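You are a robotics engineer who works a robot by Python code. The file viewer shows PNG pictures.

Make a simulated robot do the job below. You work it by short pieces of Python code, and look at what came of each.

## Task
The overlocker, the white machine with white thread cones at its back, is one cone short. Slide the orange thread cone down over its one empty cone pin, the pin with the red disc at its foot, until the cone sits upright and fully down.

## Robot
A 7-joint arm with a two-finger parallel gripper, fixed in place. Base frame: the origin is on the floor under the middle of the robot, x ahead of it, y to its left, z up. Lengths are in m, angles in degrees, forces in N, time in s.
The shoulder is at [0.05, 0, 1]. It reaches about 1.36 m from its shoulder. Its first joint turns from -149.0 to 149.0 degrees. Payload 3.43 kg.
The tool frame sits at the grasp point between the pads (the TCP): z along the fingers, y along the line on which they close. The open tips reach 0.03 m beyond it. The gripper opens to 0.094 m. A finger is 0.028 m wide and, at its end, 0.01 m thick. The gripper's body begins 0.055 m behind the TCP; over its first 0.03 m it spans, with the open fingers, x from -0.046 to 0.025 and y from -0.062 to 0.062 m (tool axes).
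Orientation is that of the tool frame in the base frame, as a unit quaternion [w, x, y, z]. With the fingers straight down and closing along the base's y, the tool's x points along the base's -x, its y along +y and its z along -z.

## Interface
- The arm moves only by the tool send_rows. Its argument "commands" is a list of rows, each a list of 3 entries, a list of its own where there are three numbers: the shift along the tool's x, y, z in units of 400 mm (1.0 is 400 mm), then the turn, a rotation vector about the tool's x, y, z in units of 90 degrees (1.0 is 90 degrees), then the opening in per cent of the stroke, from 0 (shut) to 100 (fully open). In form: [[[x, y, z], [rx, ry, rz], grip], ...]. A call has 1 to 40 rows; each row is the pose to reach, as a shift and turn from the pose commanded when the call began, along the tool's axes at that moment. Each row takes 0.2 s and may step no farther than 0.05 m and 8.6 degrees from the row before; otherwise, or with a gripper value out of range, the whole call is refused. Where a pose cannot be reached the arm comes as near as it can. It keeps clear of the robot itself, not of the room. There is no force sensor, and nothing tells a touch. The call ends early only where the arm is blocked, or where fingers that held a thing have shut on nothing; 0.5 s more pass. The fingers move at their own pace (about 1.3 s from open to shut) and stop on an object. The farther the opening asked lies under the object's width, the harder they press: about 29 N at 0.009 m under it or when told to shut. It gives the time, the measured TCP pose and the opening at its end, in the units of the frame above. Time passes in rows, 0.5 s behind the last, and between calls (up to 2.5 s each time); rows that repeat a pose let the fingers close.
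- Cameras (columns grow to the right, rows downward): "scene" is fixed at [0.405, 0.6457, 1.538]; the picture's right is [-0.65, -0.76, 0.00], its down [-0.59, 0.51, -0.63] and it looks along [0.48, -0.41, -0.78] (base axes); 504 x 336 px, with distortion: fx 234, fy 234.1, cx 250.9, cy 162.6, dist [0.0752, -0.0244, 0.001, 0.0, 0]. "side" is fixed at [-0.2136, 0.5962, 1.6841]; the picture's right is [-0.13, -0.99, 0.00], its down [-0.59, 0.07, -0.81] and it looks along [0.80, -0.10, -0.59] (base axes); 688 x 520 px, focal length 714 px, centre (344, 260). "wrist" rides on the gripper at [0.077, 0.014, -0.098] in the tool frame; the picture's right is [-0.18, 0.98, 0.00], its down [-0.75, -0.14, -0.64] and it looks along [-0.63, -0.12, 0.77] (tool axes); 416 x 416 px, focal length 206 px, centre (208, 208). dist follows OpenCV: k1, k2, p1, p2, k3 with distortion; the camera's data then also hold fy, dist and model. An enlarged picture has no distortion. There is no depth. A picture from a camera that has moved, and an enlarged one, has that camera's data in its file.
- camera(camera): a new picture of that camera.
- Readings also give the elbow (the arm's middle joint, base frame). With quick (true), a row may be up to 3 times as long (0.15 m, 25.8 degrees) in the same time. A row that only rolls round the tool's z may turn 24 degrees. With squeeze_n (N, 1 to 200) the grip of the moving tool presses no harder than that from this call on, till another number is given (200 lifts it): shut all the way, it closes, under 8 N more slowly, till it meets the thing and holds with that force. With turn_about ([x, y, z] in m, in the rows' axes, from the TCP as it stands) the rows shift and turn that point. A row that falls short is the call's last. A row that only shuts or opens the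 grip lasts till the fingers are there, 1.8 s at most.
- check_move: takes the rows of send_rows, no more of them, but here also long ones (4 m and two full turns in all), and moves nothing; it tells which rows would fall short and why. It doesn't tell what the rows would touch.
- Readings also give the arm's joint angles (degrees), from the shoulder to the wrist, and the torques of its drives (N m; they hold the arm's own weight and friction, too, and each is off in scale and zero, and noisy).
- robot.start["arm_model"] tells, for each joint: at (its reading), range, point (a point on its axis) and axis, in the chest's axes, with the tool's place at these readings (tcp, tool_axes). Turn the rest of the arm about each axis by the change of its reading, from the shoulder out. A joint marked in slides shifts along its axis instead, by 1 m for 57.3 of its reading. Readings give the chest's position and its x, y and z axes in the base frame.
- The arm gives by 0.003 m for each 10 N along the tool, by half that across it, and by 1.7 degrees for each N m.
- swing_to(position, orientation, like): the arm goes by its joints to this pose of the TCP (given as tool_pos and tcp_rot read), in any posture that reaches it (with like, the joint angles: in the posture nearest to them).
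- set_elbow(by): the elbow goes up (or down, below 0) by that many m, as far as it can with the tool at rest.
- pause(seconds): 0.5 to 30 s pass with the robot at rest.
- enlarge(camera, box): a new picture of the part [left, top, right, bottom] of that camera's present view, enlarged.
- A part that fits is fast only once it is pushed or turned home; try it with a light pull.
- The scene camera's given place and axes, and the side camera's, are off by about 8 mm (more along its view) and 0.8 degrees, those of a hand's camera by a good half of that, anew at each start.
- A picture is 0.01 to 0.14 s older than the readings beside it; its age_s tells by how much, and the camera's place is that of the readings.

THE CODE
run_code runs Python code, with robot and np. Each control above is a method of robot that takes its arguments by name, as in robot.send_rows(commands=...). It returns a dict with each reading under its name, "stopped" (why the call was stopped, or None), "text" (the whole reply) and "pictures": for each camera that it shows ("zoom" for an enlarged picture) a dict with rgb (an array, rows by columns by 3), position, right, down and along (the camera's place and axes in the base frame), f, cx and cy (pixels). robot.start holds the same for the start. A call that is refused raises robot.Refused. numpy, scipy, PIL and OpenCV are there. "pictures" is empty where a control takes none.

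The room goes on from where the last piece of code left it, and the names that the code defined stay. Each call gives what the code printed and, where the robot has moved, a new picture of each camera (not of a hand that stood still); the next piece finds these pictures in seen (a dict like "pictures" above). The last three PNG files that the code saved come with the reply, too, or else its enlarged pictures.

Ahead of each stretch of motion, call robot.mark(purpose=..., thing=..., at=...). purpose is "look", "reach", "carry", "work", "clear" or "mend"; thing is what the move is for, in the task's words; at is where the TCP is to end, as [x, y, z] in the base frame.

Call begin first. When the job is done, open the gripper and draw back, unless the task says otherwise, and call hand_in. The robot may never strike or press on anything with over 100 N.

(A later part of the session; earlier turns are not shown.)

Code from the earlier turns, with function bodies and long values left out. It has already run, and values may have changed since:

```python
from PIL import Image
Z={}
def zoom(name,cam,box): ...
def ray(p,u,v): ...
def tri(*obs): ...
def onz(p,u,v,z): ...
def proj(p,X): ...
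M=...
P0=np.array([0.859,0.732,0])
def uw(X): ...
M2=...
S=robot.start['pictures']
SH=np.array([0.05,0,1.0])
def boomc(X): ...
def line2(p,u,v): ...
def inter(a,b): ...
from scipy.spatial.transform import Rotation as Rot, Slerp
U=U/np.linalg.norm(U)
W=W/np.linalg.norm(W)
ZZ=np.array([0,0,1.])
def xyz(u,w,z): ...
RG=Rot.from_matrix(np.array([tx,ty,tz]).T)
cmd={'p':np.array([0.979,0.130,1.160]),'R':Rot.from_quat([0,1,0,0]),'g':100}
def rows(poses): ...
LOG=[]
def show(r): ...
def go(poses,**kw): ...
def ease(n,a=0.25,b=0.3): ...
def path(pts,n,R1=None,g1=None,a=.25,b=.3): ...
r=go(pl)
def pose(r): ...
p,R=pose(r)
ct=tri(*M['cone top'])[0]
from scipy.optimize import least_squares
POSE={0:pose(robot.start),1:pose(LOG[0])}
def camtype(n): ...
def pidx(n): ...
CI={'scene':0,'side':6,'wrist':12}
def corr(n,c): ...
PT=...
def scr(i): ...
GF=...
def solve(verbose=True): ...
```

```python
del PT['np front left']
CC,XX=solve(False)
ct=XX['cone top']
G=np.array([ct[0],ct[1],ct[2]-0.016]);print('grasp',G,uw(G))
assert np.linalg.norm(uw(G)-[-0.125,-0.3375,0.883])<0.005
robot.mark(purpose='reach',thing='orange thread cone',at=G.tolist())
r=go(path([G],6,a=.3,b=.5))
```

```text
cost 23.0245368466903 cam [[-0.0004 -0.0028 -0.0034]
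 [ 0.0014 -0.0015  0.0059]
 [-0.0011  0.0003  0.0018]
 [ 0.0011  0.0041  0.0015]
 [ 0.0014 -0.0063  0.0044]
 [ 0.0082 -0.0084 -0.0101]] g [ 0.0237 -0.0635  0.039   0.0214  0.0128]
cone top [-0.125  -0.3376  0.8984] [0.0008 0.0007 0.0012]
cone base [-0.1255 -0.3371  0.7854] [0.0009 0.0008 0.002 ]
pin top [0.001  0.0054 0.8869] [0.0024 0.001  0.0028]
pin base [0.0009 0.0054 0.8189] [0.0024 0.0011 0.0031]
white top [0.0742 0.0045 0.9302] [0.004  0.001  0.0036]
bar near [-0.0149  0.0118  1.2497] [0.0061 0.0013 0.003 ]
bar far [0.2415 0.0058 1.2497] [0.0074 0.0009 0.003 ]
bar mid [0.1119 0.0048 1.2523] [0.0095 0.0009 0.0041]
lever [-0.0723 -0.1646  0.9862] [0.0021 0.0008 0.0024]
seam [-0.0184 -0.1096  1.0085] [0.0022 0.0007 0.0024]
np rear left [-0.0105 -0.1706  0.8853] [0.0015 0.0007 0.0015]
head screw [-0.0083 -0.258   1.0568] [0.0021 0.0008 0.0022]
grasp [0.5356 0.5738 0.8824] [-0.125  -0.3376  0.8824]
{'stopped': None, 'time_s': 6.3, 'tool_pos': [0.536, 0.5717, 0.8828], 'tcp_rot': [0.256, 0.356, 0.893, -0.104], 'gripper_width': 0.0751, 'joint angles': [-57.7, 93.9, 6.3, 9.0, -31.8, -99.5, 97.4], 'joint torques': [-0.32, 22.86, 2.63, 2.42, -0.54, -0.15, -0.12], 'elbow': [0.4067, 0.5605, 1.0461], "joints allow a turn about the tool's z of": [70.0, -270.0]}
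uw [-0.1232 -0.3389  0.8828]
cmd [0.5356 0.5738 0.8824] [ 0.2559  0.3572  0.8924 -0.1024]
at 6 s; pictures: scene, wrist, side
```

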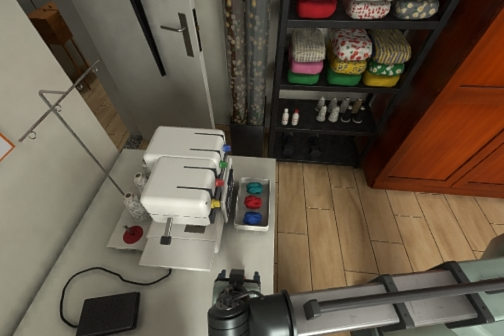

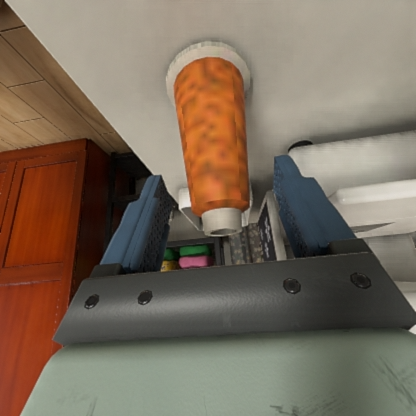

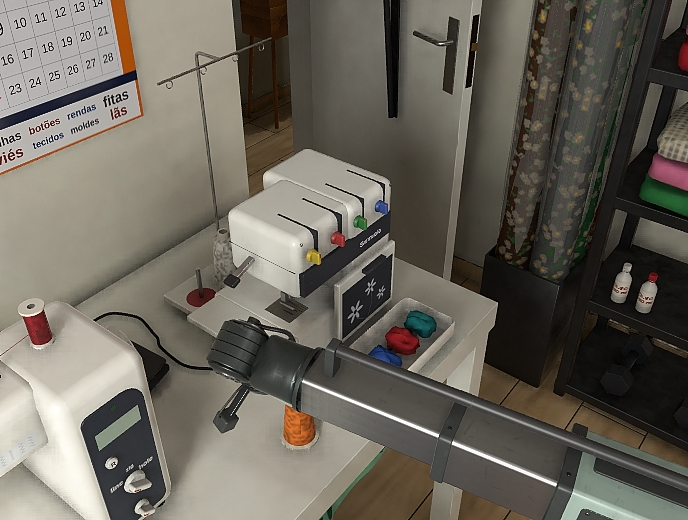

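```python
def wz(i,name,box):
    r=robot.enlarge(camera='wrist',box=box);p=r['pictures']['zoom'];n=f'w{i}_{name}';Z[n]=p
    Image.fromarray(np.asarray(p['rgb']).astype(np.uint8)).save(n+'.png')
    if 'tool_pos' in r:POSE[i]=pose(r);print(r['tool_pos'],r['tcp_rot'])
    else:POSE[i]=pose(LOG[-1])
    print(n,p['position'],p['f'],p['cx'],p['cy'])
wz(2,'top',[180,180,260,260]);wz(2,'base',[158,30,258,130])
zoom('side_cone2','side',[245,360,355,470])
```

```text
w2_top [0.4611 0.6634 0.9244] 1072.7 145.6 145.6
w2_base [0.4611 0.6634 0.9244] 858.1 208.0 740.5
side_cone2 (520, 688, 3) {'position': array([-0.2136,  0.5962,  1.6841]), 'right': array([-0.1257, -0.9921,  0.    ]), 'down': array([-0.5868,  0.0744, -0.8063]), 'along': array([ 0.7999, -0.1014, -0.5915]), 'f': 3376.9, 'cx': 552.0, 'cy': -472.7, 'age_s': 0.068}
at 6 s; pictures: w2_top.png, w2_base.png, side_cone2.png
```

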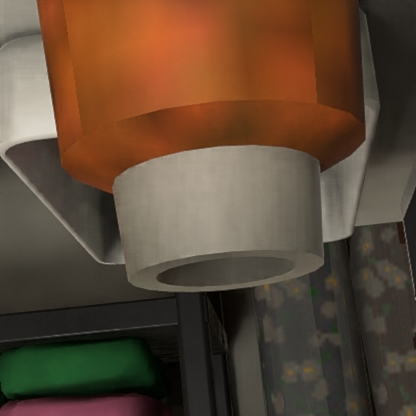

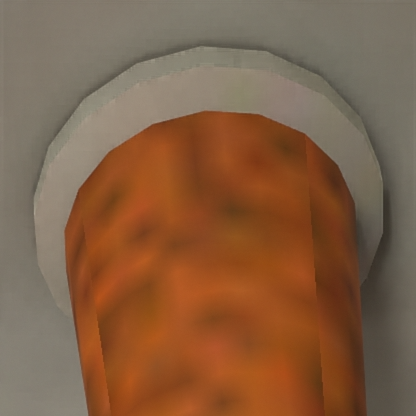

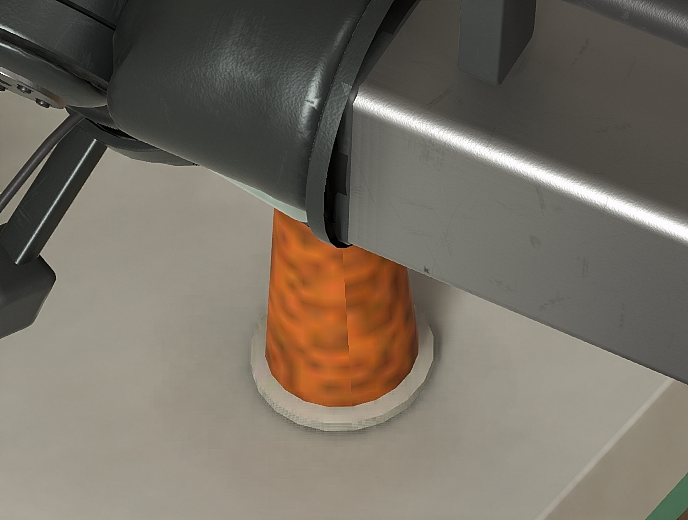

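```python
PT['cone top'].append(('w2_top',225,270.5))
# camera place vs. the last reading
for n,i in(('w1_top',1),('w2_top',2)):
    p,R=POSE[i];print(R.inv().apply(Z[n]['position']-p),R.inv().apply(Z[n]['along']))
p,R=POSE[0];print(R.inv().apply(S['wrist']['position']-p),R.inv().apply(S['wrist']['along']))
CC,XX=solve(False)
def circ(n,pts,z,c=None):
    p=corr(n,CC if c is None else c);Q=np.array([uw(onz(p,u,v,z))[:2] for u,v in pts])
    s=least_squares(lambda x:np.linalg.norm(Q-x[:2],axis=1)-x[2],np.r_[Q.mean(0),.03]);return s.x,np.abs(s.fun).max().round(5)
wb=[(48,148),(84,101),(138,64),(203,46),(267,52),(323,80),(364,126),(383,182)]
sb=[(254,379),(264,402),(287,420),(322,431),(358,430),(391,418),(418,397),(431,368)]
cb=[(179,185),(182,212),(199,241),(222,259),(250,266),(280,258),(307,239),(323,212)]
for z in(.778,.781,.784,.787):print(z,circ('w2_base',wb,z),circ('side_cone',sb,z),circ('scene_cone',cb,z))
```

```text
[ 0.0787  0.0141 -0.0975] [-0.6302 -0.1185  0.7673]
[ 0.0774  0.0148 -0.0977] [-0.6308 -0.1203  0.7667]
[ 0.0761  0.013  -0.0976] [-0.6281 -0.1176  0.7694]
cost 23.052257795485943 cam [[-0.0004 -0.0028 -0.0035]
 [ 0.0014 -0.0016  0.0059]
 [-0.0012  0.0002  0.0018]
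 [ 0.001   0.004   0.0015]
 [ 0.0014 -0.0063  0.0044]
 [ 0.0082 -0.0084 -0.0099]] g [ 0.0237 -0.0635  0.039   0.0214  0.0128]
cone top [-0.1248 -0.3376  0.8982] [0.0006 0.0006 0.0008]
cone base [-0.1254 -0.3371  0.7852] [0.0008 0.0007 0.0017]
pin top [0.0011 0.0055 0.8868] [0.0023 0.001  0.0027]
pin base [0.001  0.0055 0.8187] [0.0023 0.0011 0.003 ]
white top [0.0743 0.0046 0.9301] [0.004  0.001  0.0035]
bar near [-0.0148  0.0118  1.2497] [0.0061 0.0013 0.003 ]
bar far [0.2416 0.0059 1.2496] [0.0073 0.0009 0.003 ]
bar mid [0.1119 0.0048 1.2523] [0.0095 0.0009 0.0041]
lever [-0.0722 -0.1646  0.986 ] [0.0021 0.0007 0.0023]
seam [-0.0183 -0.1095  1.0084] [0.0022 0.0007 0.0023]
np rear left [-0.0105 -0.1706  0.8853] [0.0015 0.0007 0.0014]
head screw [-0.0082 -0.258   1.0567] [0.0021 0.0008 0.0021]
0.778 (array([-0.113 , -0.3381,  0.0329]), np.float64(0.0002)) (array([-0.1211, -0.3336,  0.0307]), np.float64(0.00035)) (array([-0.123 , -0.3369,  0.0312]), np.float64(0.00041))
0.781 (array([-0.1157, -0.3379,  0.0322]), np.float64(0.00019)) (array([-0.123 , -0.3353,  0.0306]), np.float64(0.00035)) (array([-0.1236, -0.3371,  0.0311]), np.float64(0.00041))
0.784 (array([-0.1183, -0.3378,  0.0315]), np.float64(0.00019)) (array([-0.1249, -0.3369,  0.0305]), np.float64(0.00035)) (array([-0.1242, -0.3373,  0.031 ]), np.float64(0.0004))
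0.787 (array([-0.121 , -0.3376,  0.0308]), np.float64(0.00018)) (array([-0.1267, -0.3386,  0.0304]), np.float64(0.00035)) (array([-0.1247, -0.3374,  0.0309]), np.float64(0.0004))
at 6 s; pictures: none, as the robot has not moved
```

```python
r=go([(cmd['p'],cmd['R'],0)])
wz(3,'top',[180,180,260,260]);wz(3,'base',[158,30,258,130])
zoom('side_cone3','side',[245,360,355,470])
```

```text
{'stopped': None, 'time_s': 7.7, 'tool_pos': [0.5361, 0.5717, 0.8828], 'tcp_rot': [0.256, 0.357, 0.892, -0.102], 'gripper_width': 0.0455, 'joint angles': [-57.6, 93.9, 6.3, 9.0, -31.8, -99.2, 97.6], 'joint torques': [-0.38, 23.26, 1.34, 3.17, -0.5, -0.18, -0.06], 'elbow': [0.4053, 0.5599, 1.0454], "joints allow a turn about the tool's z of": [70.0, -270.0]}
uw [-0.1232 -0.3388  0.8828]
cmd [0.5356 0.5738 0.8824] [ 0.2559  0.3572  0.8924 -0.1024]
w3_top [0.4611 0.6632 0.9246] 1072.7 145.6 145.6
w3_base [0.4611 0.6632 0.9246] 858.1 208.0 740.5
side_cone3 (520, 688, 3) {'position': array([-0.2136,  0.5962,  1.6841]), 'right': array([-0.1257, -0.9921,  0.    ]), 'down': array([-0.5868,  0.0744, -0.8063]), 'along': array([ 0.7999, -0.1014, -0.5915]), 'f': 3376.9, 'cx': 552.0, 'cy': -472.7, 'age_s': 0.058}
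at 8 s; pictures: scene, wrist, side, w3_top.png, w3_base.png, side_cone3.png
```

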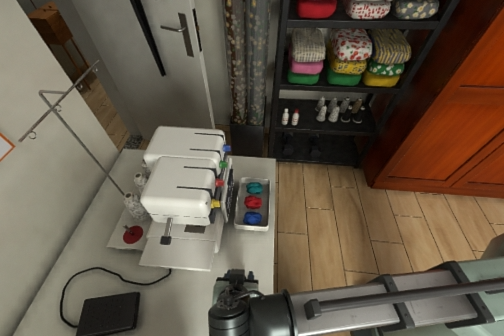

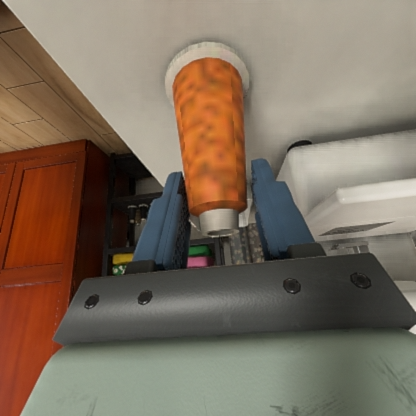

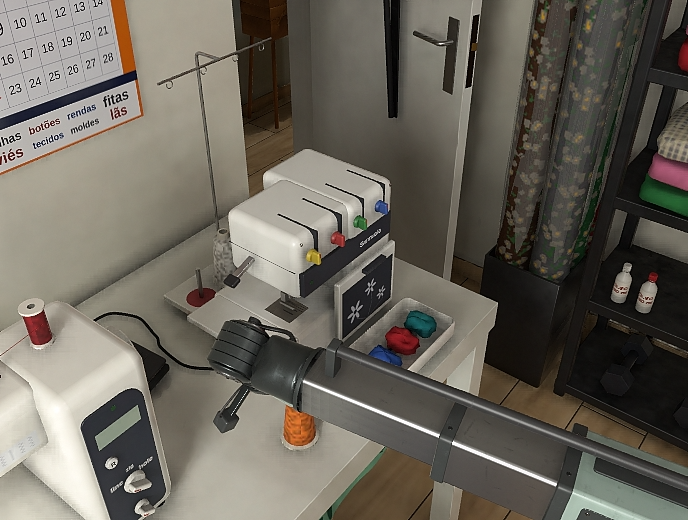

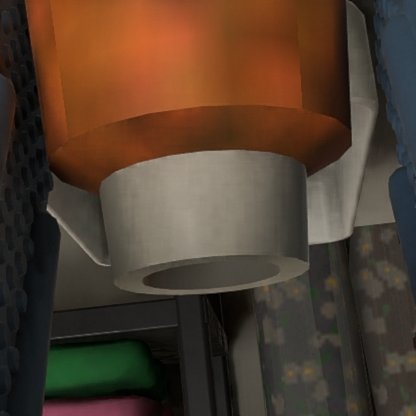

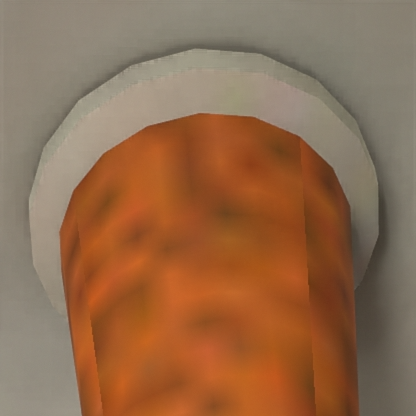

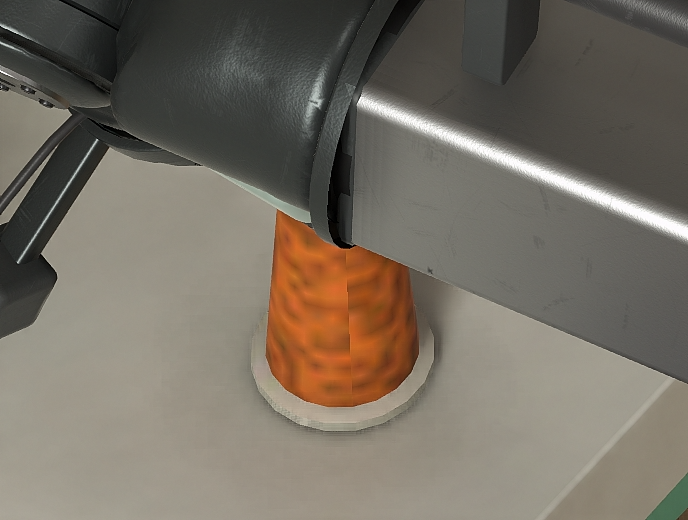

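```python
def boxd(q,lo,hi):return np.linalg.norm(np.maximum(0,np.maximum(np.array(lo)-q,q-np.array(hi))),axis=-1).min()
OB={'bed':([-.11,-.268,.78],[.25,-.06,.888]),'lever':([-.088,-.18,.965],[-.02,-.15,1.005]),'head':([-.022,-.29,.94],[.25,-.108,1.072]),'bar':([-.02,0,1.22],[.25,.06,1.256]),'white':([.043,-.027,.82],[.105,.036,.932]),'sew':([-.7,-.3,.78],[-.30,-.08,1.1])}
def uwa(X):d=np.atleast_2d(X)-P0;return np.c_[d@U,d@W,d[:,2]]
def clear(pl,cone=True):
    out={}
    th=np.linspace(0,2*np.pi,24)
    for p,R,g in pl:
        parts={}
        if cone:parts['cone']=(np.vstack([p+np.c_[r*np.cos(th),r*np.sin(th),0*th+z] for r,z in((.031,-.099),(.026,-.07),(.024,-.04),(.024,0))]),0)
        parts['hand']=(p+R.apply([[x,y,z] for x in(-.046,.025) for y in(-.062,0,.062) for z in(-.055,-.1)]+[[x,y,.03] for x in(-.014,.014) for y in(-.05,.05)]),0)
        parts['cam']=(p+R.apply([[.085,.014,-.108]]),.028)
        wc=p-0.2*R.apply([0,0,1]);parts['wrist']=(wc[None],.058)
        parts['boom']=(SH+np.linspace(.4,1,40)[:,None]*(wc-SH),.048)
        for a,(X,rad) in parts.items():
            for b,(lo,hi) in OB.items():out[a,b]=min(out.get((a,b),9),boxd(uwa(X),lo,hi)-rad)
    return {k:round(float(v),3) for k,v in out.items() if v<.06}
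pl=path([xyz(-.126,-.331,.98),xyz(-.125,-.27,1.07),xyz(-.115,-.165,1.115),xyz(-.078,-.075,1.088),xyz(-.04,-.033,1.035)],18)
print(np.array([uw(p) for p,_,_ in pl]));print(clear(pl))
print('end',clear([(xyz(.001,.005,z),RG,0) for z in(1.02,1.0,.96,.916)]))
print(robot.check_move(commands=rows(pl+[(xyz(.001,.005,z),RG,0) for z in(1.0,.96,.916)]))['text'])
```

```text
[[-0.125  -0.3379  0.8885]
 [-0.1253 -0.3383  0.9061]
 [-0.1257 -0.3381  0.9329]
 [-0.1259 -0.3346  0.9649]
 [-0.126  -0.3247  0.9976]
 [-0.1257 -0.308   1.0282]
 [-0.1253 -0.2854  1.0556]
 [-0.1248 -0.2584  1.0791]
 [-0.1235 -0.228   1.0977]
 [-0.1204 -0.1953  1.1101]
 [-0.1141 -0.1613  1.1152]
 [-0.1039 -0.1276  1.1121]
 [-0.0904 -0.0965  1.1014]
 [-0.0754 -0.0713  1.0849]
 [-0.0613 -0.0538  1.066 ]
 [-0.0499 -0.0422  1.0496]
 [-0.0425 -0.0353  1.0387]
 [-0.04   -0.033   1.035 ]]
{('cone', 'bed'): 0.03, ('cone', 'lever'): 0.008, ('cone', 'head'): 0.034, ('cone', 'white'): 0.053, ('hand', 'bed'): 0.02, ('hand', 'lever'): 0.054, ('hand', 'head'): 0.012, ('cam', 'sew'): 0.017, ('wrist', 'sew'): 0.02, ('boom', 'sew'): 0.03}
end {('cone', 'bed'): 0.034, ('cone', 'white'): 0.011, ('hand', 'bed'): 0.015, ('hand', 'head'): 0.051, ('hand', 'white'): 0.023, ('wrist', 'bar'): 0.032, ('boom', 'lever'): 0.019, ('boom', 'head'): 0.029, ('boom', 'bar'): 0.042}
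every row is in reach
at 8 s; pictures: scene, wrist, side
```

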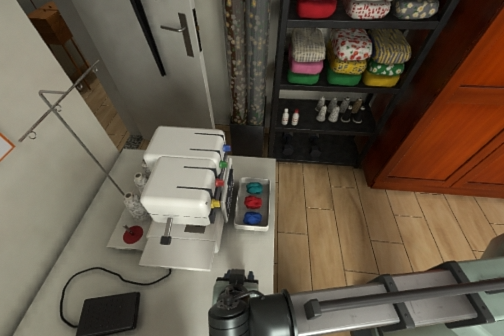

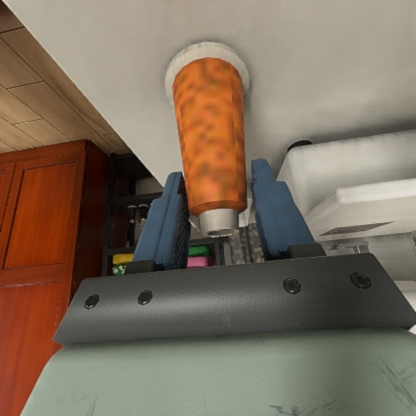

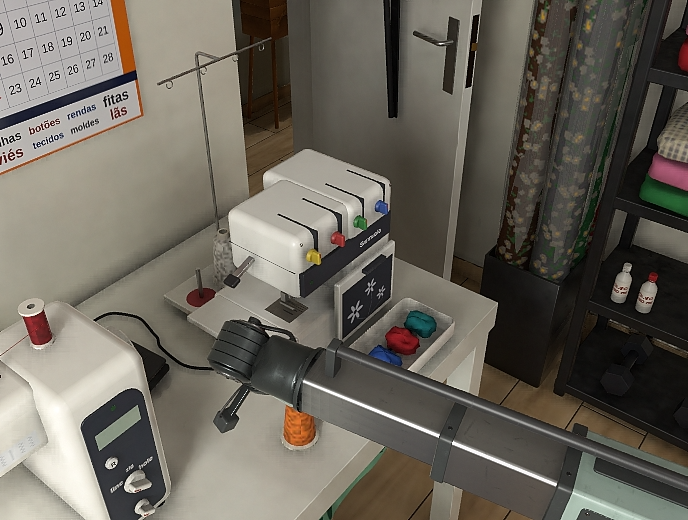

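```python
pl=path([xyz(-.124,-.332,.985),xyz(-.121,-.275,1.085),xyz(-.115,-.17,1.135),xyz(-.082,-.08,1.10),xyz(-.048,-.043,1.04)],18)
print(clear(pl))
chk=robot.check_move(commands=rows(pl))['text'];print(chk)
assert 'every row is in reach' in chk and min(clear(pl).values())>0.015
robot.mark(purpose='carry',thing='orange thread cone',at=xyz(.001,.005,.916).tolist())
r=go(pl)
```

```text
{('cone', 'bed'): 0.033, ('cone', 'lever'): 0.021, ('cone', 'head'): 0.034, ('hand', 'bed'): 0.02, ('hand', 'lever'): 0.053, ('hand', 'head'): 0.01, ('cam', 'sew'): 0.02, ('wrist', 'sew'): 0.021, ('boom', 'sew'): 0.031}
every row is in reach
Traceback (most recent call last):
  File "code20", line 5, in <module>
    assert 'every row is in reach' in chk and min(clear(pl).values())>0.015
           ^^^^^^^^^^^^^^^^^^^^^^^^^^^^^^^^^^^^^^^^^^^^^^^^^^^^^^^^^^^^^^^^
AssertionError
at 8 s; pictures: scene, wrist, side
```

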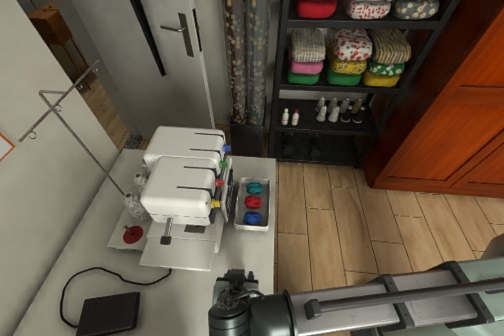

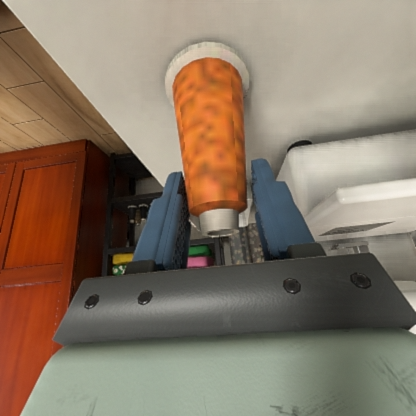

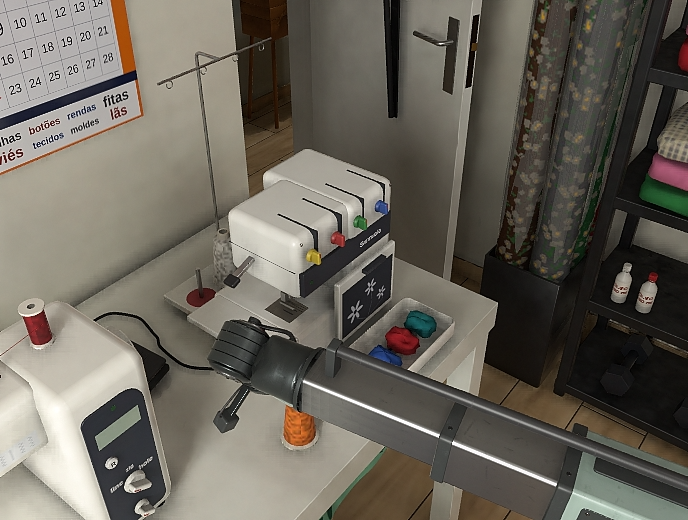

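```python
pl=path([xyz(-.124,-.332,.985),xyz(-.121,-.275,1.085),xyz(-.116,-.17,1.135),xyz(-.09,-.078,1.10),xyz(-.056,-.041,1.04)],18)
print(clear(pl))
assert min(clear(pl).values())>0.015
robot.mark(purpose='carry',thing='orange thread cone',at=xyz(.001,.005,.916).tolist())
r=go(pl)
wz(4,'top',[180,180,260,260]);wz(4,'base',[158,30,258,130])
zoom('side_pin4','side',[150,210,270,330])
```

```text
{('cone', 'bed'): 0.033, ('cone', 'lever'): 0.024, ('cone', 'head'): 0.042, ('hand', 'bed'): 0.02, ('hand', 'lever'): 0.055, ('hand', 'head'): 0.017, ('cam', 'sew'): 0.02, ('wrist', 'sew'): 0.021, ('boom', 'sew'): 0.031}
{'stopped': 'stopped in row 8: the held thing left the tool; the commanded pose is now the measured one', 'time_s': 9.5, 'tool_pos': [0.5736, 0.6067, 1.0709], 'tcp_rot': [0.255, 0.358, 0.892, -0.101], 'gripper_width': 0.0001, 'joint angles': [-56.7, 106.5, 8.7, 11.2, -33.4, -109.2, 89.9], 'joint torques': [0.25, 25.3, 9.64, 8.87, -0.55, -0.1, -0.16], 'elbow': [0.4417, 0.5981, 1.2118], "joints allow a turn about the tool's z of": [80.0, -80.0], 'stopped in row 8': 'the held thing left the tool; the commanded pose is now the measured one'}
uw [-0.1202 -0.2876  1.0709]
cmd [0.7902 0.741  1.04  ] [ 0.2559  0.3572  0.8924 -0.1024]
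w4_top [0.4981 0.6964 1.1133] 1072.7 145.6 145.6
w4_base [0.4981 0.6967 1.1135] 858.1 208.0 740.5
side_pin4 (520, 688, 3) {'position': array([-0.2136,  0.5962,  1.6841]), 'right': array([-0.1257, -0.9921,  0.    ]), 'down': array([-0.5868,  0.0744, -0.8063]), 'along': array([ 0.7999, -0.1014, -0.5915]), 'f': 3095.5, 'cx': 924.7, 'cy': 216.7, 'age_s': 0.114}
at 11 s; pictures: scene, wrist, side, w4_top.png, w4_base.png, side_pin4.png
```

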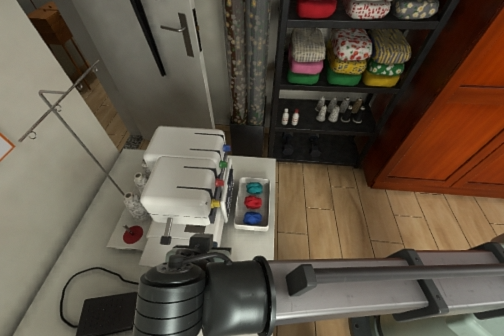

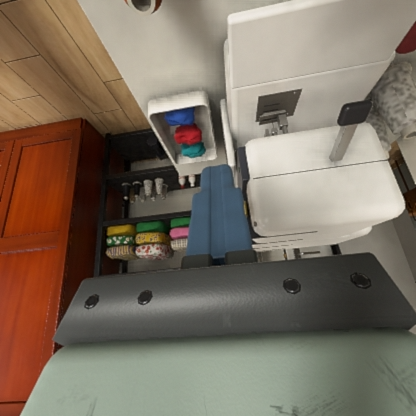

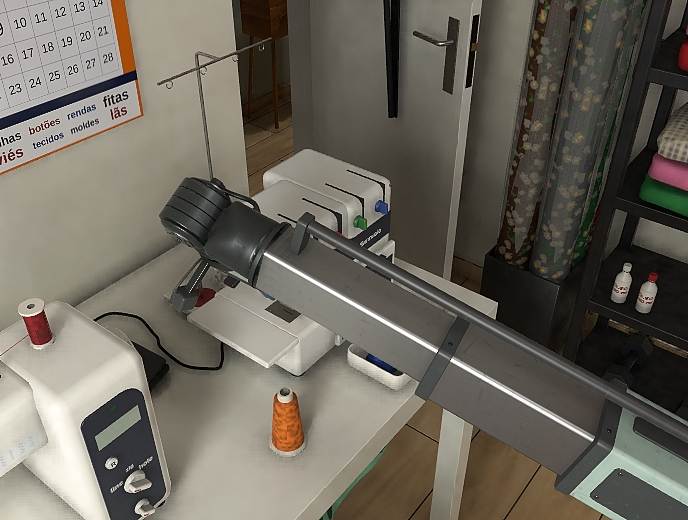

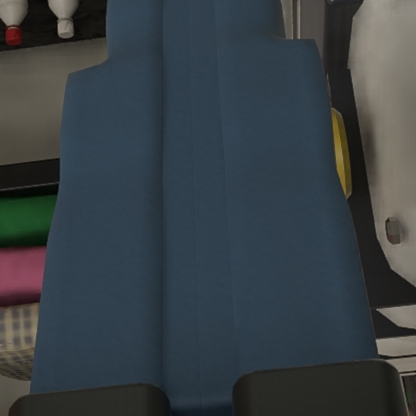

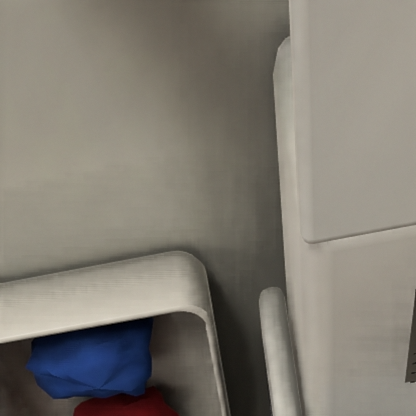

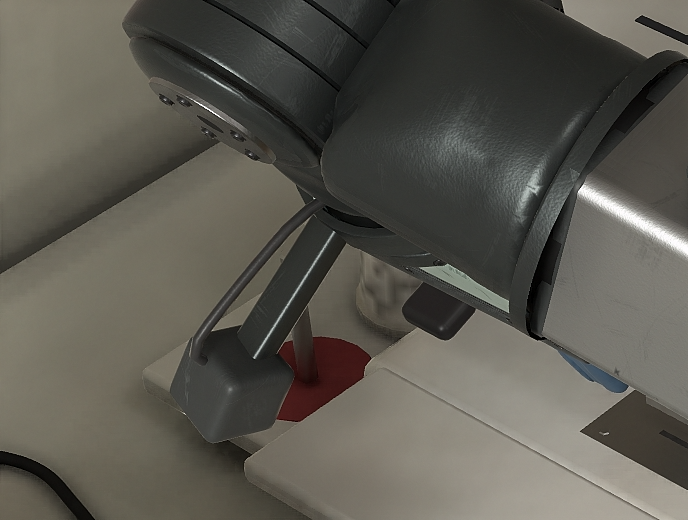

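```python
p,R=pose(r);cmd.update(p=p,R=R,g=0)
zoom('side_cone4','side',[245,360,355,470])
wz(4,'cone',[108,0,178,70]);wz(4,'np',[245,60,385,200])
```

```text
side_cone4 (520, 688, 3) {'position': array([-0.2136,  0.5962,  1.6841]), 'right': array([-0.1257, -0.9921,  0.    ]), 'down': array([-0.5868,  0.0744, -0.8063]), 'along': array([ 0.7999, -0.1014, -0.5915]), 'f': 3376.9, 'cx': 552.0, 'cy': -472.7, 'age_s': 0.115}
w4_cone [0.4981 0.6967 1.1135] 1225.9 594.3 1236.1
w4_np [0.4981 0.6967 1.1135] 612.9 -109.9 439.8
at 11 s; pictures: side_cone4.png, w4_cone.png, w4_np.png
```

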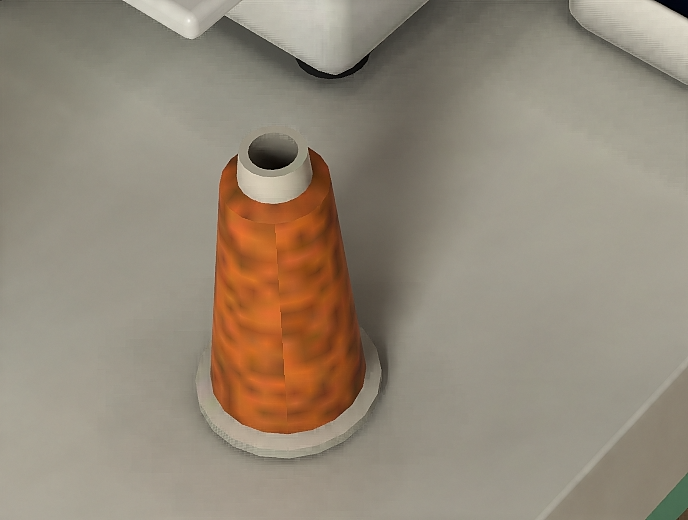

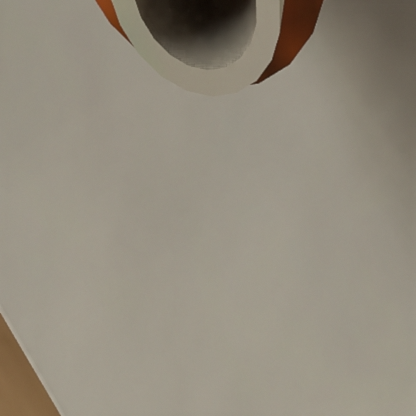

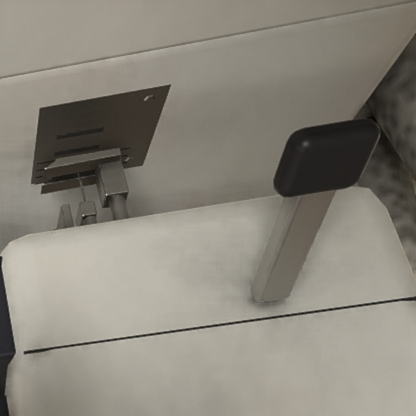

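```python
PT['np rear left'].append(('w4_np',171,84))
PT['np front left']=[('w4_np',39,108),('side_mach',338,374)]
PT['seam front']=[('w4_np',24,352),('side_lever',538,293),('scene_pin',468,193.5)]
CC,XX=solve(False)
zt=XX['cone top'][2]
old=onz(corr('side_cone',CC),330,125,zt);new=onz(corr('side_cone4',CC),273,151,zt)
C2=XX['cone top']+new-old;print('shift',uw(new)-uw(old),'new',uw(C2))
print(circ('w4_cone',[(136,0),(146,28),(167,53),(205,70),(235,62),(253,35),(257,3)],zt))
G2=C2-0.008*U-0.037*ZZ;print(uw(G2))
pl=path([G2-0.004*U+0.125*ZZ+0.008*W,G2-0.002*U+0.06*ZZ,G2],12,RG,80)
print(np.array([uw(p) for p,_,_ in pl]));print(clear(pl,False))
```

```text
cost 41.849390238006166 cam [[ 0.0002 -0.0036 -0.0015]
 [ 0.0032  0.0002  0.0063]
 [-0.0001 -0.0011  0.0071]
 [ 0.0021  0.0078  0.0024]
 [-0.0001 -0.0066  0.0037]
 [ 0.0069  0.0059 -0.0131]] g [ 0.0231 -0.0637  0.0388  0.0212  0.0128]
cone top [-0.1251 -0.3375  0.8981] [0.0006 0.0006 0.0008]
cone base [-0.126  -0.3369  0.7841] [0.0008 0.0007 0.0017]
pin top [0.0012 0.0069 0.8859] [0.0023 0.001  0.0027]
pin base [0.001  0.007  0.8175] [0.0023 0.0011 0.003 ]
white top [0.0748 0.006  0.9291] [0.004  0.001  0.0035]
bar near [-0.0138  0.0134  1.2501] [0.006  0.0012 0.0029]
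bar far [0.2417 0.0062 1.25  ] [0.0072 0.0009 0.0029]
bar mid [0.1129 0.006  1.2526] [0.0095 0.0009 0.0041]
lever [-0.0724 -0.1642  0.9867] [0.0021 0.0007 0.0023]
seam [-0.0183 -0.109   1.0088] [0.0022 0.0007 0.0022]
np rear left [-0.0086 -0.1685  0.8827] [0.0013 0.0007 0.0013]
head screw [-0.0082 -0.2579  1.0577] [0.002  0.0007 0.002 ]
np front left [-0.0205 -0.2299  0.8942] [0.0024 0.0012 0.0026]
seam front [-0.0221 -0.2541  1.0094] [0.0011 0.0007 0.0011]
shift [-0.0192  0.0074  0.    ] new [-0.1443 -0.3301  0.8981]
(array([-0.1402, -0.3309,  0.0079]), np.float64(0.00014))
[-0.1523 -0.3301  0.8611]
[[-0.1231 -0.2901  1.066 ]
 [-0.131  -0.2967  1.0526]
 [-0.141  -0.3054  1.034 ]
 [-0.1496 -0.3136  1.0139]
 [-0.1553 -0.3204  0.9929]
 [-0.1573 -0.3253  0.9706]
 [-0.1564 -0.3284  0.9475]
 [-0.1545 -0.33    0.9239]
 [-0.1532 -0.3306  0.9006]
 [-0.1526 -0.3305  0.8801]
 [-0.1524 -0.3302  0.8661]
 [-0.1523 -0.3301  0.8611]]
{('hand', 'bed'): 0.019, ('cam', 'sew'): -0.011, ('wrist', 'sew'): -0.008, ('boom', 'sew'): 0.002}
at 11 s; pictures: none, as the robot has not moved
```

```python
zoom('side_np','side',[235,270,350,357])
zoom('side_sewtop','side',[50,285,190,390])
zoom('side_sewlow','side',[90,433,205,520])
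ps=corr('side_sew',CC)
print('foot',uw(onz(ps,345,483,0.785)),'corner',uw(onz(ps,368,468,0.795)))
for z in(1.04,1.06,1.08,1.1):print(z,uw(onz(ps,300,165,z)),uw(onz(ps,122,280,z)))
```

```text
side_np (520, 688, 3) {'position': array([-0.2136,  0.5962,  1.6841]), 'right': array([-0.1257, -0.9921,  0.    ]), 'down': array([-0.5868,  0.0744, -0.8063]), 'along': array([ 0.7999, -0.1014, -0.5915]), 'f': 4269.6, 'cx': 651.8, 'cy': -59.8, 'age_s': 0.115}
side_sewtop (520, 688, 3) {'position': array([-0.2136,  0.5962,  1.6841]), 'right': array([-0.1257, -0.9921,  0.    ]), 'down': array([-0.5868,  0.0744, -0.8063]), 'along': array([ 0.7999, -0.1014, -0.5915]), 'f': 3510.5, 'cx': 1444.8, 'cy': -120.9, 'age_s': 0.115}
side_sewlow (520, 688, 3) {'position': array([-0.2136,  0.5962,  1.6841]), 'right': array([-0.1257, -0.9921,  0.    ]), 'down': array([-0.5868,  0.0744, -0.8063]), 'along': array([ 0.7999, -0.1014, -0.5915]), 'f': 4269.6, 'cx': 1518.5, 'cy': -1034.0, 'age_s': 0.115}
foot [-0.3425 -0.251   0.785 ] corner [-0.3292 -0.2611  0.795 ]
1.04 [-0.3058 -0.2289  1.04  ] [-0.4237 -0.2201  1.04  ]
1.06 [-0.3173 -0.2476  1.06  ] [-0.4317 -0.2391  1.06  ]
1.08 [-0.3289 -0.2664  1.08  ] [-0.4396 -0.2581  1.08  ]
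1.1 [-0.3405 -0.2851  1.1   ] [-0.4476 -0.2771  1.1   ]
at 11 s; pictures: side_np.png, side_sewtop.png, side_sewlow.png
```

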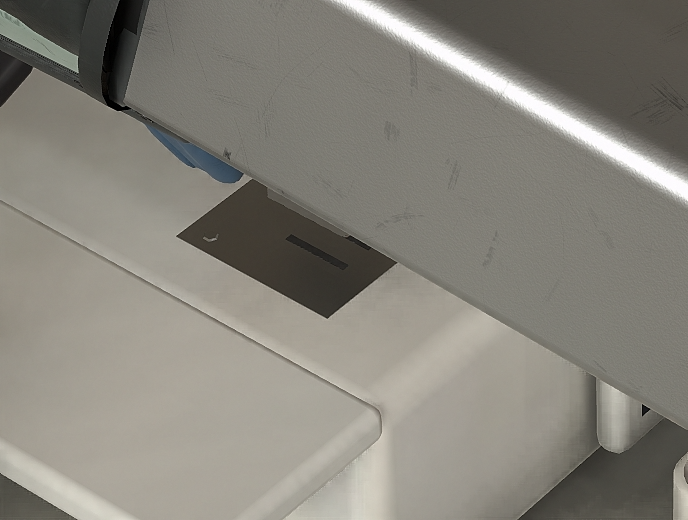

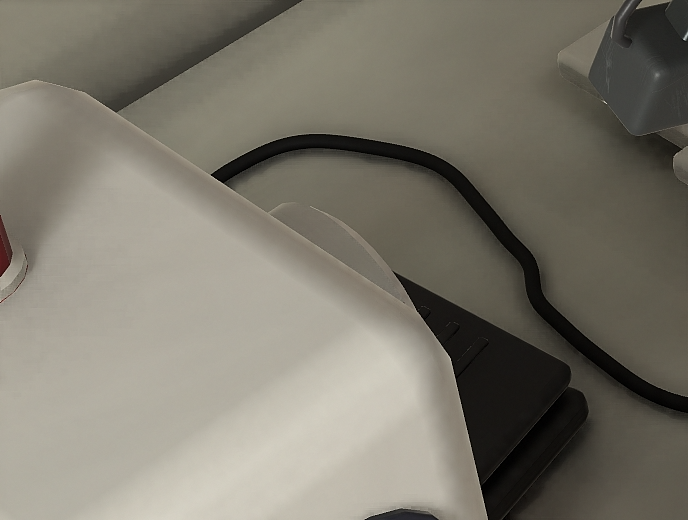

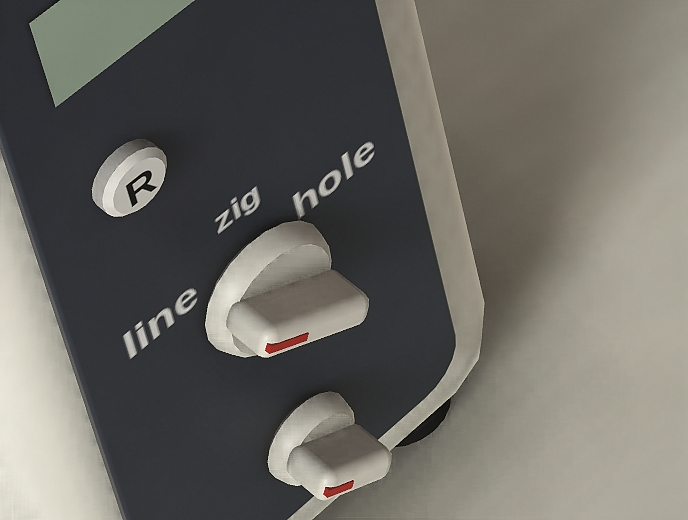

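```python
OB['sew']=([-.7,-.275,.78],[-.324,-.08,1.09]);OB['wheel']=([-.33,-.24,.96],[-.30,-.13,1.065])
PT['np front left']=[('w4_np',39,108),('side_np',328,319),('w1_bed',188,311)]
PT['np rear left'][0]=('side_np',176,236)
PT['cone base']=PT['cone base'][:2]
# rings: name -> (centre key or None, [(image, pts)])
RINGS={'base0':('cone top',[('w2_base',wb),('side_cone',sb),('scene_cone',cb)],0.785,0.031)}
def solve2(verbose=False):
    keys=[k for k in PT if k!='cone base'];pk=sorted(POSE);rk=list(RINGS)
    n0=23;n1=n0+3*len(keys);n2=n1+6*len(pk)
    x0=np.r_[np.zeros(18),[0.023,-0.064,0.039,0.021,0.012],np.concatenate([tri(*PT[k])[0] for k in keys]),np.zeros(6*len(pk)),np.concatenate([RINGS[k][2:] for k in rk])]
    sig=np.r_[[.006]*3,[.009]*3,[.006]*3,[.009]*3,[.0035]*3,[.006]*3]
    def cam(n,x):
        c=x[:18].copy()
        if camtype(n)=='wrist':j=n1+6*pk.index(pidx(n));c[12:]+=x[j:j+6]
        return corr(n,c)
    def res(x,pr=False):
        g=x[18:23];out=[x[:18]/sig,[(g[4]-.01)/.003],x[n1:n2]/np.tile([.0005]*3+[.002]*3,len(pk))];C={}
        def gc(n):
            if n not in C:C[n]=cam(n,x)
            return C[n]
        def e(n,u,v,X,nm,p=None,m=.0004):
            p=gc(n) if p is None else p;dep=(X-p['position'])@p['along'];s=np.hypot(1.0,m*p['f']/dep);d=proj(p,X)-[u,v]
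            if pr:print(nm,n,(d*dep/p['f']*1000).round(1))
            return d/s
        X={k:x[n0+3*i:n0+3+3*i] for i,k in enumerate(keys)}
        for k in keys:
            for n,u,v in PT[k]:out.append(e(n,u,v,X[k],k))
        for n,u,v,pi,fn in GF:
            if camtype(n)=='wrist':
                q=Z[n];Rc=Rot.from_matrix(np.array([q['right'],q['down'],q['along']]).T)*RCAM.inv();pc=q['position']-Rc.apply(PCAM)
                out.append(e(n,u,v,pc+Rc.apply(fn(g)),'grip',corr(n,x[:18])))
            else:out.append(e(n,u,v,POSE[pi][0]+POSE[pi][1].apply(fn(g)),'grip',m=.0008))
        for i,k in enumerate(rk):
            z,rad=x[n2+2*i:n2+2*i+2];c0=X[RINGS[k][0]]
            for n,pts in RINGS[k][1]:
                d=np.array([np.linalg.norm((onz(gc(n),u,v,z)-c0)[:2])-rad for u,v in pts]);out.append(d/.0008)
                if pr:print(k,n,(d*1000).round(1))
        out.append((X['pin top']-X['pin base'])[:2]/.0005);out.append([(X['bar near']-X['bar far'])[2]/.001,(X['np rear left']-X['np front left'])[2]/.0003])
        return np.concatenate(out)
    s=least_squares(res,x0,x_scale=0.01);res(s.x,verbose);sd=np.sqrt(np.diag(np.linalg.inv(s.jac.T@s.jac)))
    X={k:s.x[n0+3*i:n0+3+3*i] for i,k in enumerate(keys)}
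    print('cost',s.cost,'cam',s.x[:18].reshape(6,3),'rings',s.x[n2:])
    for i,k in enumerate(keys):print(k,uw(X[k]),sd[n0+3*i:n0+3+3*i])
    return s.x[:18],X,(lambda n:cam(n,s.x)),s.x[n2:]
PCAM=np.array([.077,.014,-.098])
RCAM=Rot.concatenate([POSE[pidx(n)][1].inv()*Rot.from_matrix(np.array([Z[n]['right'],Z[n]['down'],Z[n]['along']]).T) for n in('w1_top','w2_top','w3_top','w4_np')]).mean()
CC,XX,CAM,RG_=solve2(True)
zt=XX['cone top'][2]
C2=XX['cone top']+onz(CAM('side_cone4'),273,151,zt)-onz(CAM('side_cone'),330,125,zt);print('new',uw(C2))
print(circ('w4_cone',[(136,0),(146,28),(167,53),(205,70),(235,62),(253,35),(257,3)],zt))
```

```text
cone top side_cone [-0.1  0.3]
cone top scene_cone [-0.2  0.1]
cone top w1_top [0.  0.3]
cone top w2_top [ 0.2 -0.1]
pin top side_pin [-0.2 -0.1]
pin top scene_pin2 [0.2 0. ]
pin base side_pin [-0.   0.1]
pin base scene_pin2 [-0.  -0.2]
white top side_pin [ 0.2 -0. ]
white top scene_pin [-0.4  0.3]
bar near side_stand [0.3 0.1]
bar near scene_stand [-0.8  0.2]
bar far side_stand [-0.1  0.1]
bar far scene_stand [ 0.4 -0.8]
bar mid side_stand [-0.  0.]
bar mid scene_stand [ 0.1 -0.1]
lever side_pin [-0.3  0. ]
lever scene_pin [ 0.5 -0.4]
seam side_pin [-0.1  0. ]
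seam scene_pin2 [ 0. -0.]
np rear left side_np [0.1 0.1]
np rear left scene_pin [-0.3 -0.1]
np rear left w1_bed [ 0.1 -0.1]
np rear left w4_np [-0.1  0.1]
head screw side_lever [-0.  0.]
head screw scene_pin [ 0. -0.]
np front left w4_np [ 0.1 -0.1]
np front left side_np [-0.  0.]
np front left w1_bed [-0.1  0.2]
seam front w4_np [-0.  -0.3]
seam front side_lever [-0.  -0.3]
seam front scene_pin [0.4 0.2]
grip side_grip [ 0.8 -0.1]
grip side_grip [ 0.4 -0.1]
grip side_grip [-0.2  0.1]
grip side_grip [-0.3  0.1]
grip scene_grip [-0.5  0.4]
grip scene_grip [-0.5  0.2]
grip scene_grip [-0.2 -0.1]
grip w1_fr [ 0.  -0.2]
grip w1_fr [ 0.1 -0.1]
grip w1_fl [0.1 0.1]
grip w1_fl [-0.1  0.1]
grip w1_fl [ 0.2 -0. ]
grip w1_fr [-0.5 -0. ]
grip side_grip [ 0.5 -0.4]
grip side_grip [-0.8 -0. ]
grip scene_grip [ 1.5 -0.5]
grip scene_grip [-0.8  0.4]
grip scene_grip1 [0.7 0.1]
grip scene_grip1 [-0.7  0.1]
base0 w2_base [-0.1 -0.3 -0.2  0.  -0.  -0.1  0.   0.5]
base0 side_cone [-0.5  0.4  0.3  0.2  0.1 -0.1  0.1 -0.5]
base0 scene_cone [-0.2  0.3 -0.   0.1  0.2 -0.4  0.1  0.2]
cost 15.980040304523397 cam [[ 0.001  -0.0025 -0.0051]
 [-0.0005 -0.0011  0.0046]
 [ 0.0003  0.0002 -0.0005]
 [-0.0012  0.0039  0.0017]
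 [ 0.0027 -0.0056  0.0049]
 [ 0.0099  0.0018 -0.0038]] rings [0.7833 0.0309]
cone top [-0.1228 -0.3376  0.8947] [0.0006 0.0006 0.0008]
pin top [0.0033 0.0055 0.8843] [0.0021 0.0009 0.0025]
pin base [0.0032 0.0055 0.8161] [0.0021 0.001  0.0027]
white top [0.0765 0.0047 0.9277] [0.0037 0.0009 0.0032]
bar near [-0.0128  0.0131  1.2469] [0.0056 0.0012 0.0027]
bar far [0.2445 0.0075 1.2469] [0.0068 0.0008 0.0027]
bar mid [0.1146 0.0065 1.2494] [0.0089 0.0008 0.0038]
lever [-0.0703 -0.1644  0.9837] [0.0019 0.0007 0.0021]
seam [-0.0163 -0.1092  1.006 ] [0.002  0.0006 0.002 ]
np rear left [-0.0074 -0.169   0.8814] [0.0013 0.0007 0.0014]
head screw [-0.0065 -0.2579  1.0547] [0.0019 0.0007 0.0019]
np front left [-0.0088 -0.2272  0.8813] [0.0013 0.0007 0.0014]
seam front [-0.0202 -0.2542  1.0062] [0.0011 0.0007 0.0011]
new [-0.1421 -0.3303  0.8947]
(array([-0.141 , -0.3305,  0.008 ]), np.float64(0.00014))
at 11 s; pictures: none, as the robot has not moved
```

```python
G2=xyz(-0.150,-0.3303,0.859)
pl=path([G2+0.003*U+0.125*ZZ+0.009*W,G2+0.06*ZZ,G2],11,RG,80)
pl=[(p,R,80) for p,R,_ in pl]
print(clear(pl,False));assert min(clear(pl,False).values())>0.015
robot.mark(purpose='mend',thing='orange thread cone',at=G2.tolist())
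r=go(pl)
wz(5,'top',[180,200,280,300]);wz(5,'base',[158,55,258,155])
```

```text
{('hand', 'bed'): 0.017, ('cam', 'sew'): 0.03, ('cam', 'wheel'): 0.036, ('wrist', 'sew'): 0.03, ('wrist', 'wheel'): 0.042, ('boom', 'sew'): 0.04, ('boom', 'wheel'): 0.052}
{'stopped': None, 'time_s': 13.3, 'tool_pos': [0.5231, 0.5972, 0.8582], 'tcp_rot': [0.257, 0.358, 0.892, -0.102], 'gripper_width': 0.0752, 'joint angles': [-59.4, 92.1, 6.8, 9.2, -31.6, -98.5, 100.1], 'joint torques': [0.58, 24.28, -0.06, 2.62, -0.44, -0.15, 0.04], 'elbow': [0.3951, 0.585, 1.0236], "joints allow a turn about the tool's z of": [70.0, -270.0]}
uw [-0.1502 -0.3293  0.8582]
cmd [0.5225 0.5964 0.859 ] [ 0.2559  0.3572  0.8924 -0.1024]
w5_top [0.4475 0.687  0.9008] 858.1 116.5 33.3
w5_base [0.4475 0.687  0.9008] 858.1 208.0 636.5
at 13 s; pictures: scene, wrist, side, w5_top.png, w5_base.png
```

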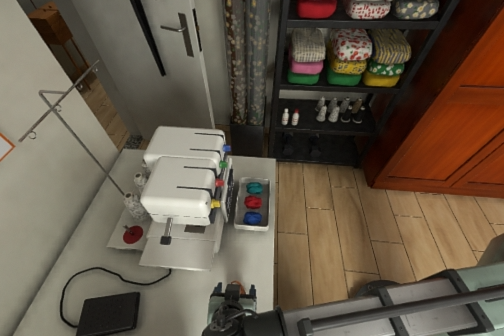

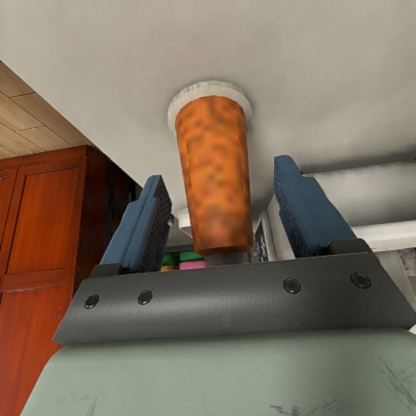

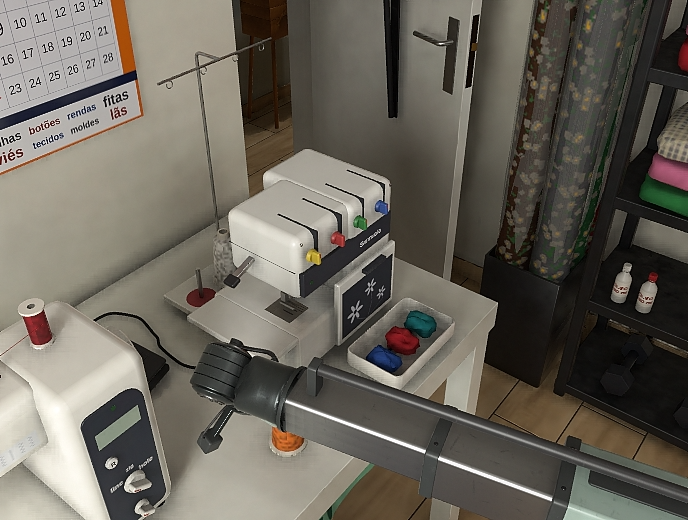

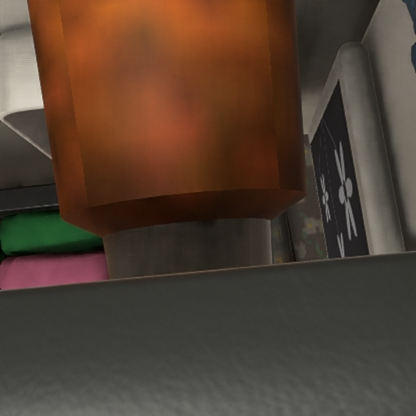

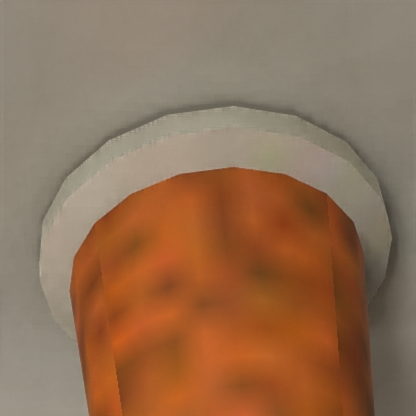

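```python
wb5=[(43,220),(64,180),(105,144),(164,116),(233,106),(297,116),(347,141),(379,183)]
print(circ('w5_base',wb5,0.7833))
r=go([(cmd['p'],cmd['R'],0)])
wz(6,'top',[180,200,280,300]);wz(6,'base',[158,55,258,155]);wz(6,'grip',[150,130,290,270])
```

```text
(array([-0.1414, -0.331 ,  0.031 ]), np.float64(0.00015))
{'stopped': None, 'time_s': 14.7, 'tool_pos': [0.5228, 0.5968, 0.8584], 'tcp_rot': [0.257, 0.358, 0.892, -0.102], 'gripper_width': 0.0478, 'joint angles': [-59.4, 92.1, 6.8, 9.1, -31.6, -98.5, 100.1], 'joint torques': [-0.18, 23.48, 0.46, 1.51, -0.52, -0.16, -0.09], 'elbow': [0.3955, 0.5843, 1.0258], "joints allow a turn about the tool's z of": [70.0, -270.0]}
uw [-0.1501 -0.3298  0.8584]
cmd [0.5225 0.5964 0.859 ] [ 0.2559  0.3572  0.8924 -0.1024]
w6_top [0.4472 0.6866 0.9011] 858.1 116.5 33.3
w6_base [0.4472 0.6866 0.9011] 858.1 208.0 636.5
w6_grip [0.4472 0.6866 0.9011] 612.9 172.3 231.8
at 15 s; pictures: scene, wrist, side, w6_top.png, w6_base.png, w6_grip.png
```

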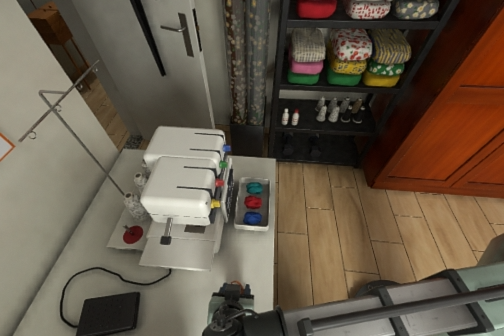

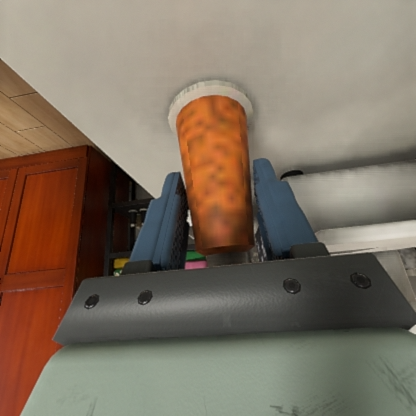

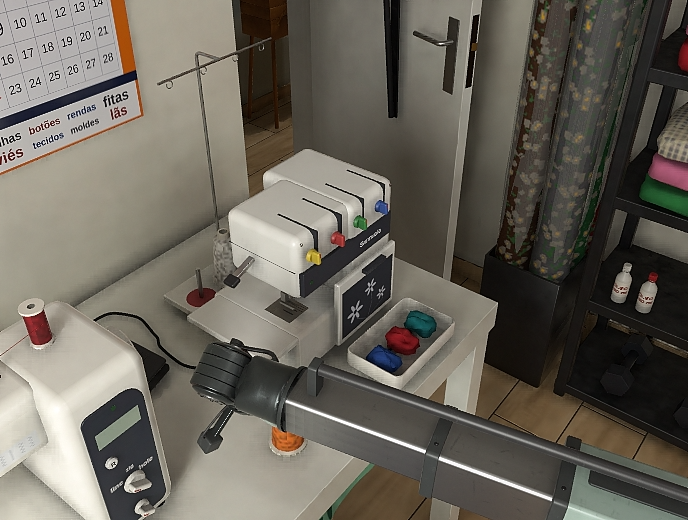

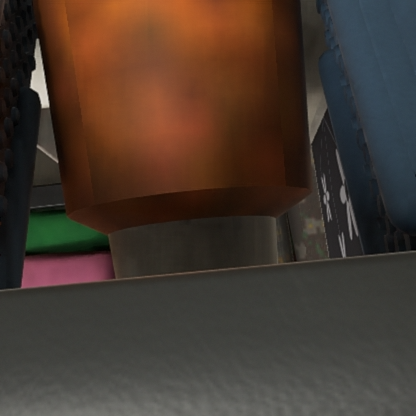

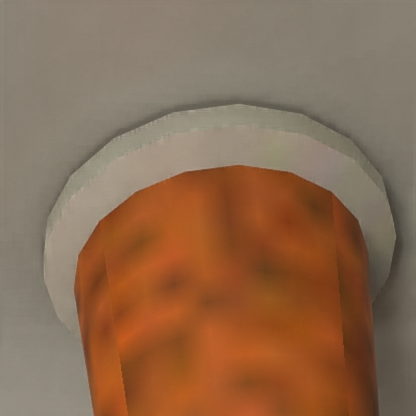

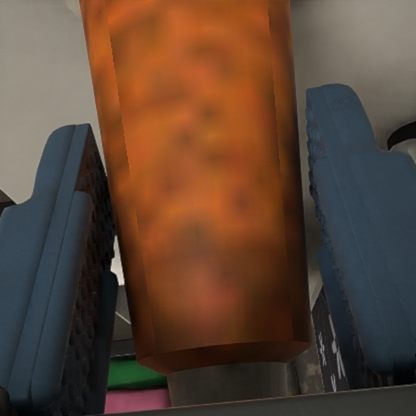

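```python
robot.mark(purpose='carry',thing='orange thread cone',at=xyz(-.005,.0055,.892).tolist())
r=go(path([cmd['p']+0.015*ZZ],3,a=.4,b=.3))
wz(7,'top',[180,200,280,300]);wz(7,'base',[158,55,258,155]);zoom('side_cone7','side',[245,360,355,470])
```

```text
{'stopped': None, 'time_s': 15.7, 'tool_pos': [0.5225, 0.5953, 0.8728], 'tcp_rot': [0.257, 0.358, 0.892, -0.101], 'gripper_width': 0.0478, 'joint angles': [-59.4, 93.1, 6.8, 9.2, -31.6, -99.4, 99.6], 'joint torques': [0.42, 25.35, 1.29, 2.88, -0.6, -0.2, -0.07], 'elbow': [0.3947, 0.5814, 1.0383], "joints allow a turn about the tool's z of": [70.0, -270.0]}
uw [-0.1493 -0.3311  0.8728]
cmd [0.5225 0.5964 0.874 ] [ 0.2559  0.3572  0.8924 -0.1024]
w7_top [0.4465 0.6877 0.9148] 858.1 116.5 33.3
w7_base [0.4465 0.6877 0.9148] 858.1 208.0 636.5
side_cone7 (520, 688, 3) {'position': array([-0.2136,  0.5962,  1.6841]), 'right': array([-0.1257, -0.9921,  0.    ]), 'down': array([-0.5868,  0.0744, -0.8063]), 'along': array([ 0.7999, -0.1014, -0.5915]), 'f': 3376.9, 'cx': 552.0, 'cy': -472.7, 'age_s': 0.094}
at 16 s; pictures: scene, wrist, side, w7_top.png, w7_base.png, side_cone7.png
```

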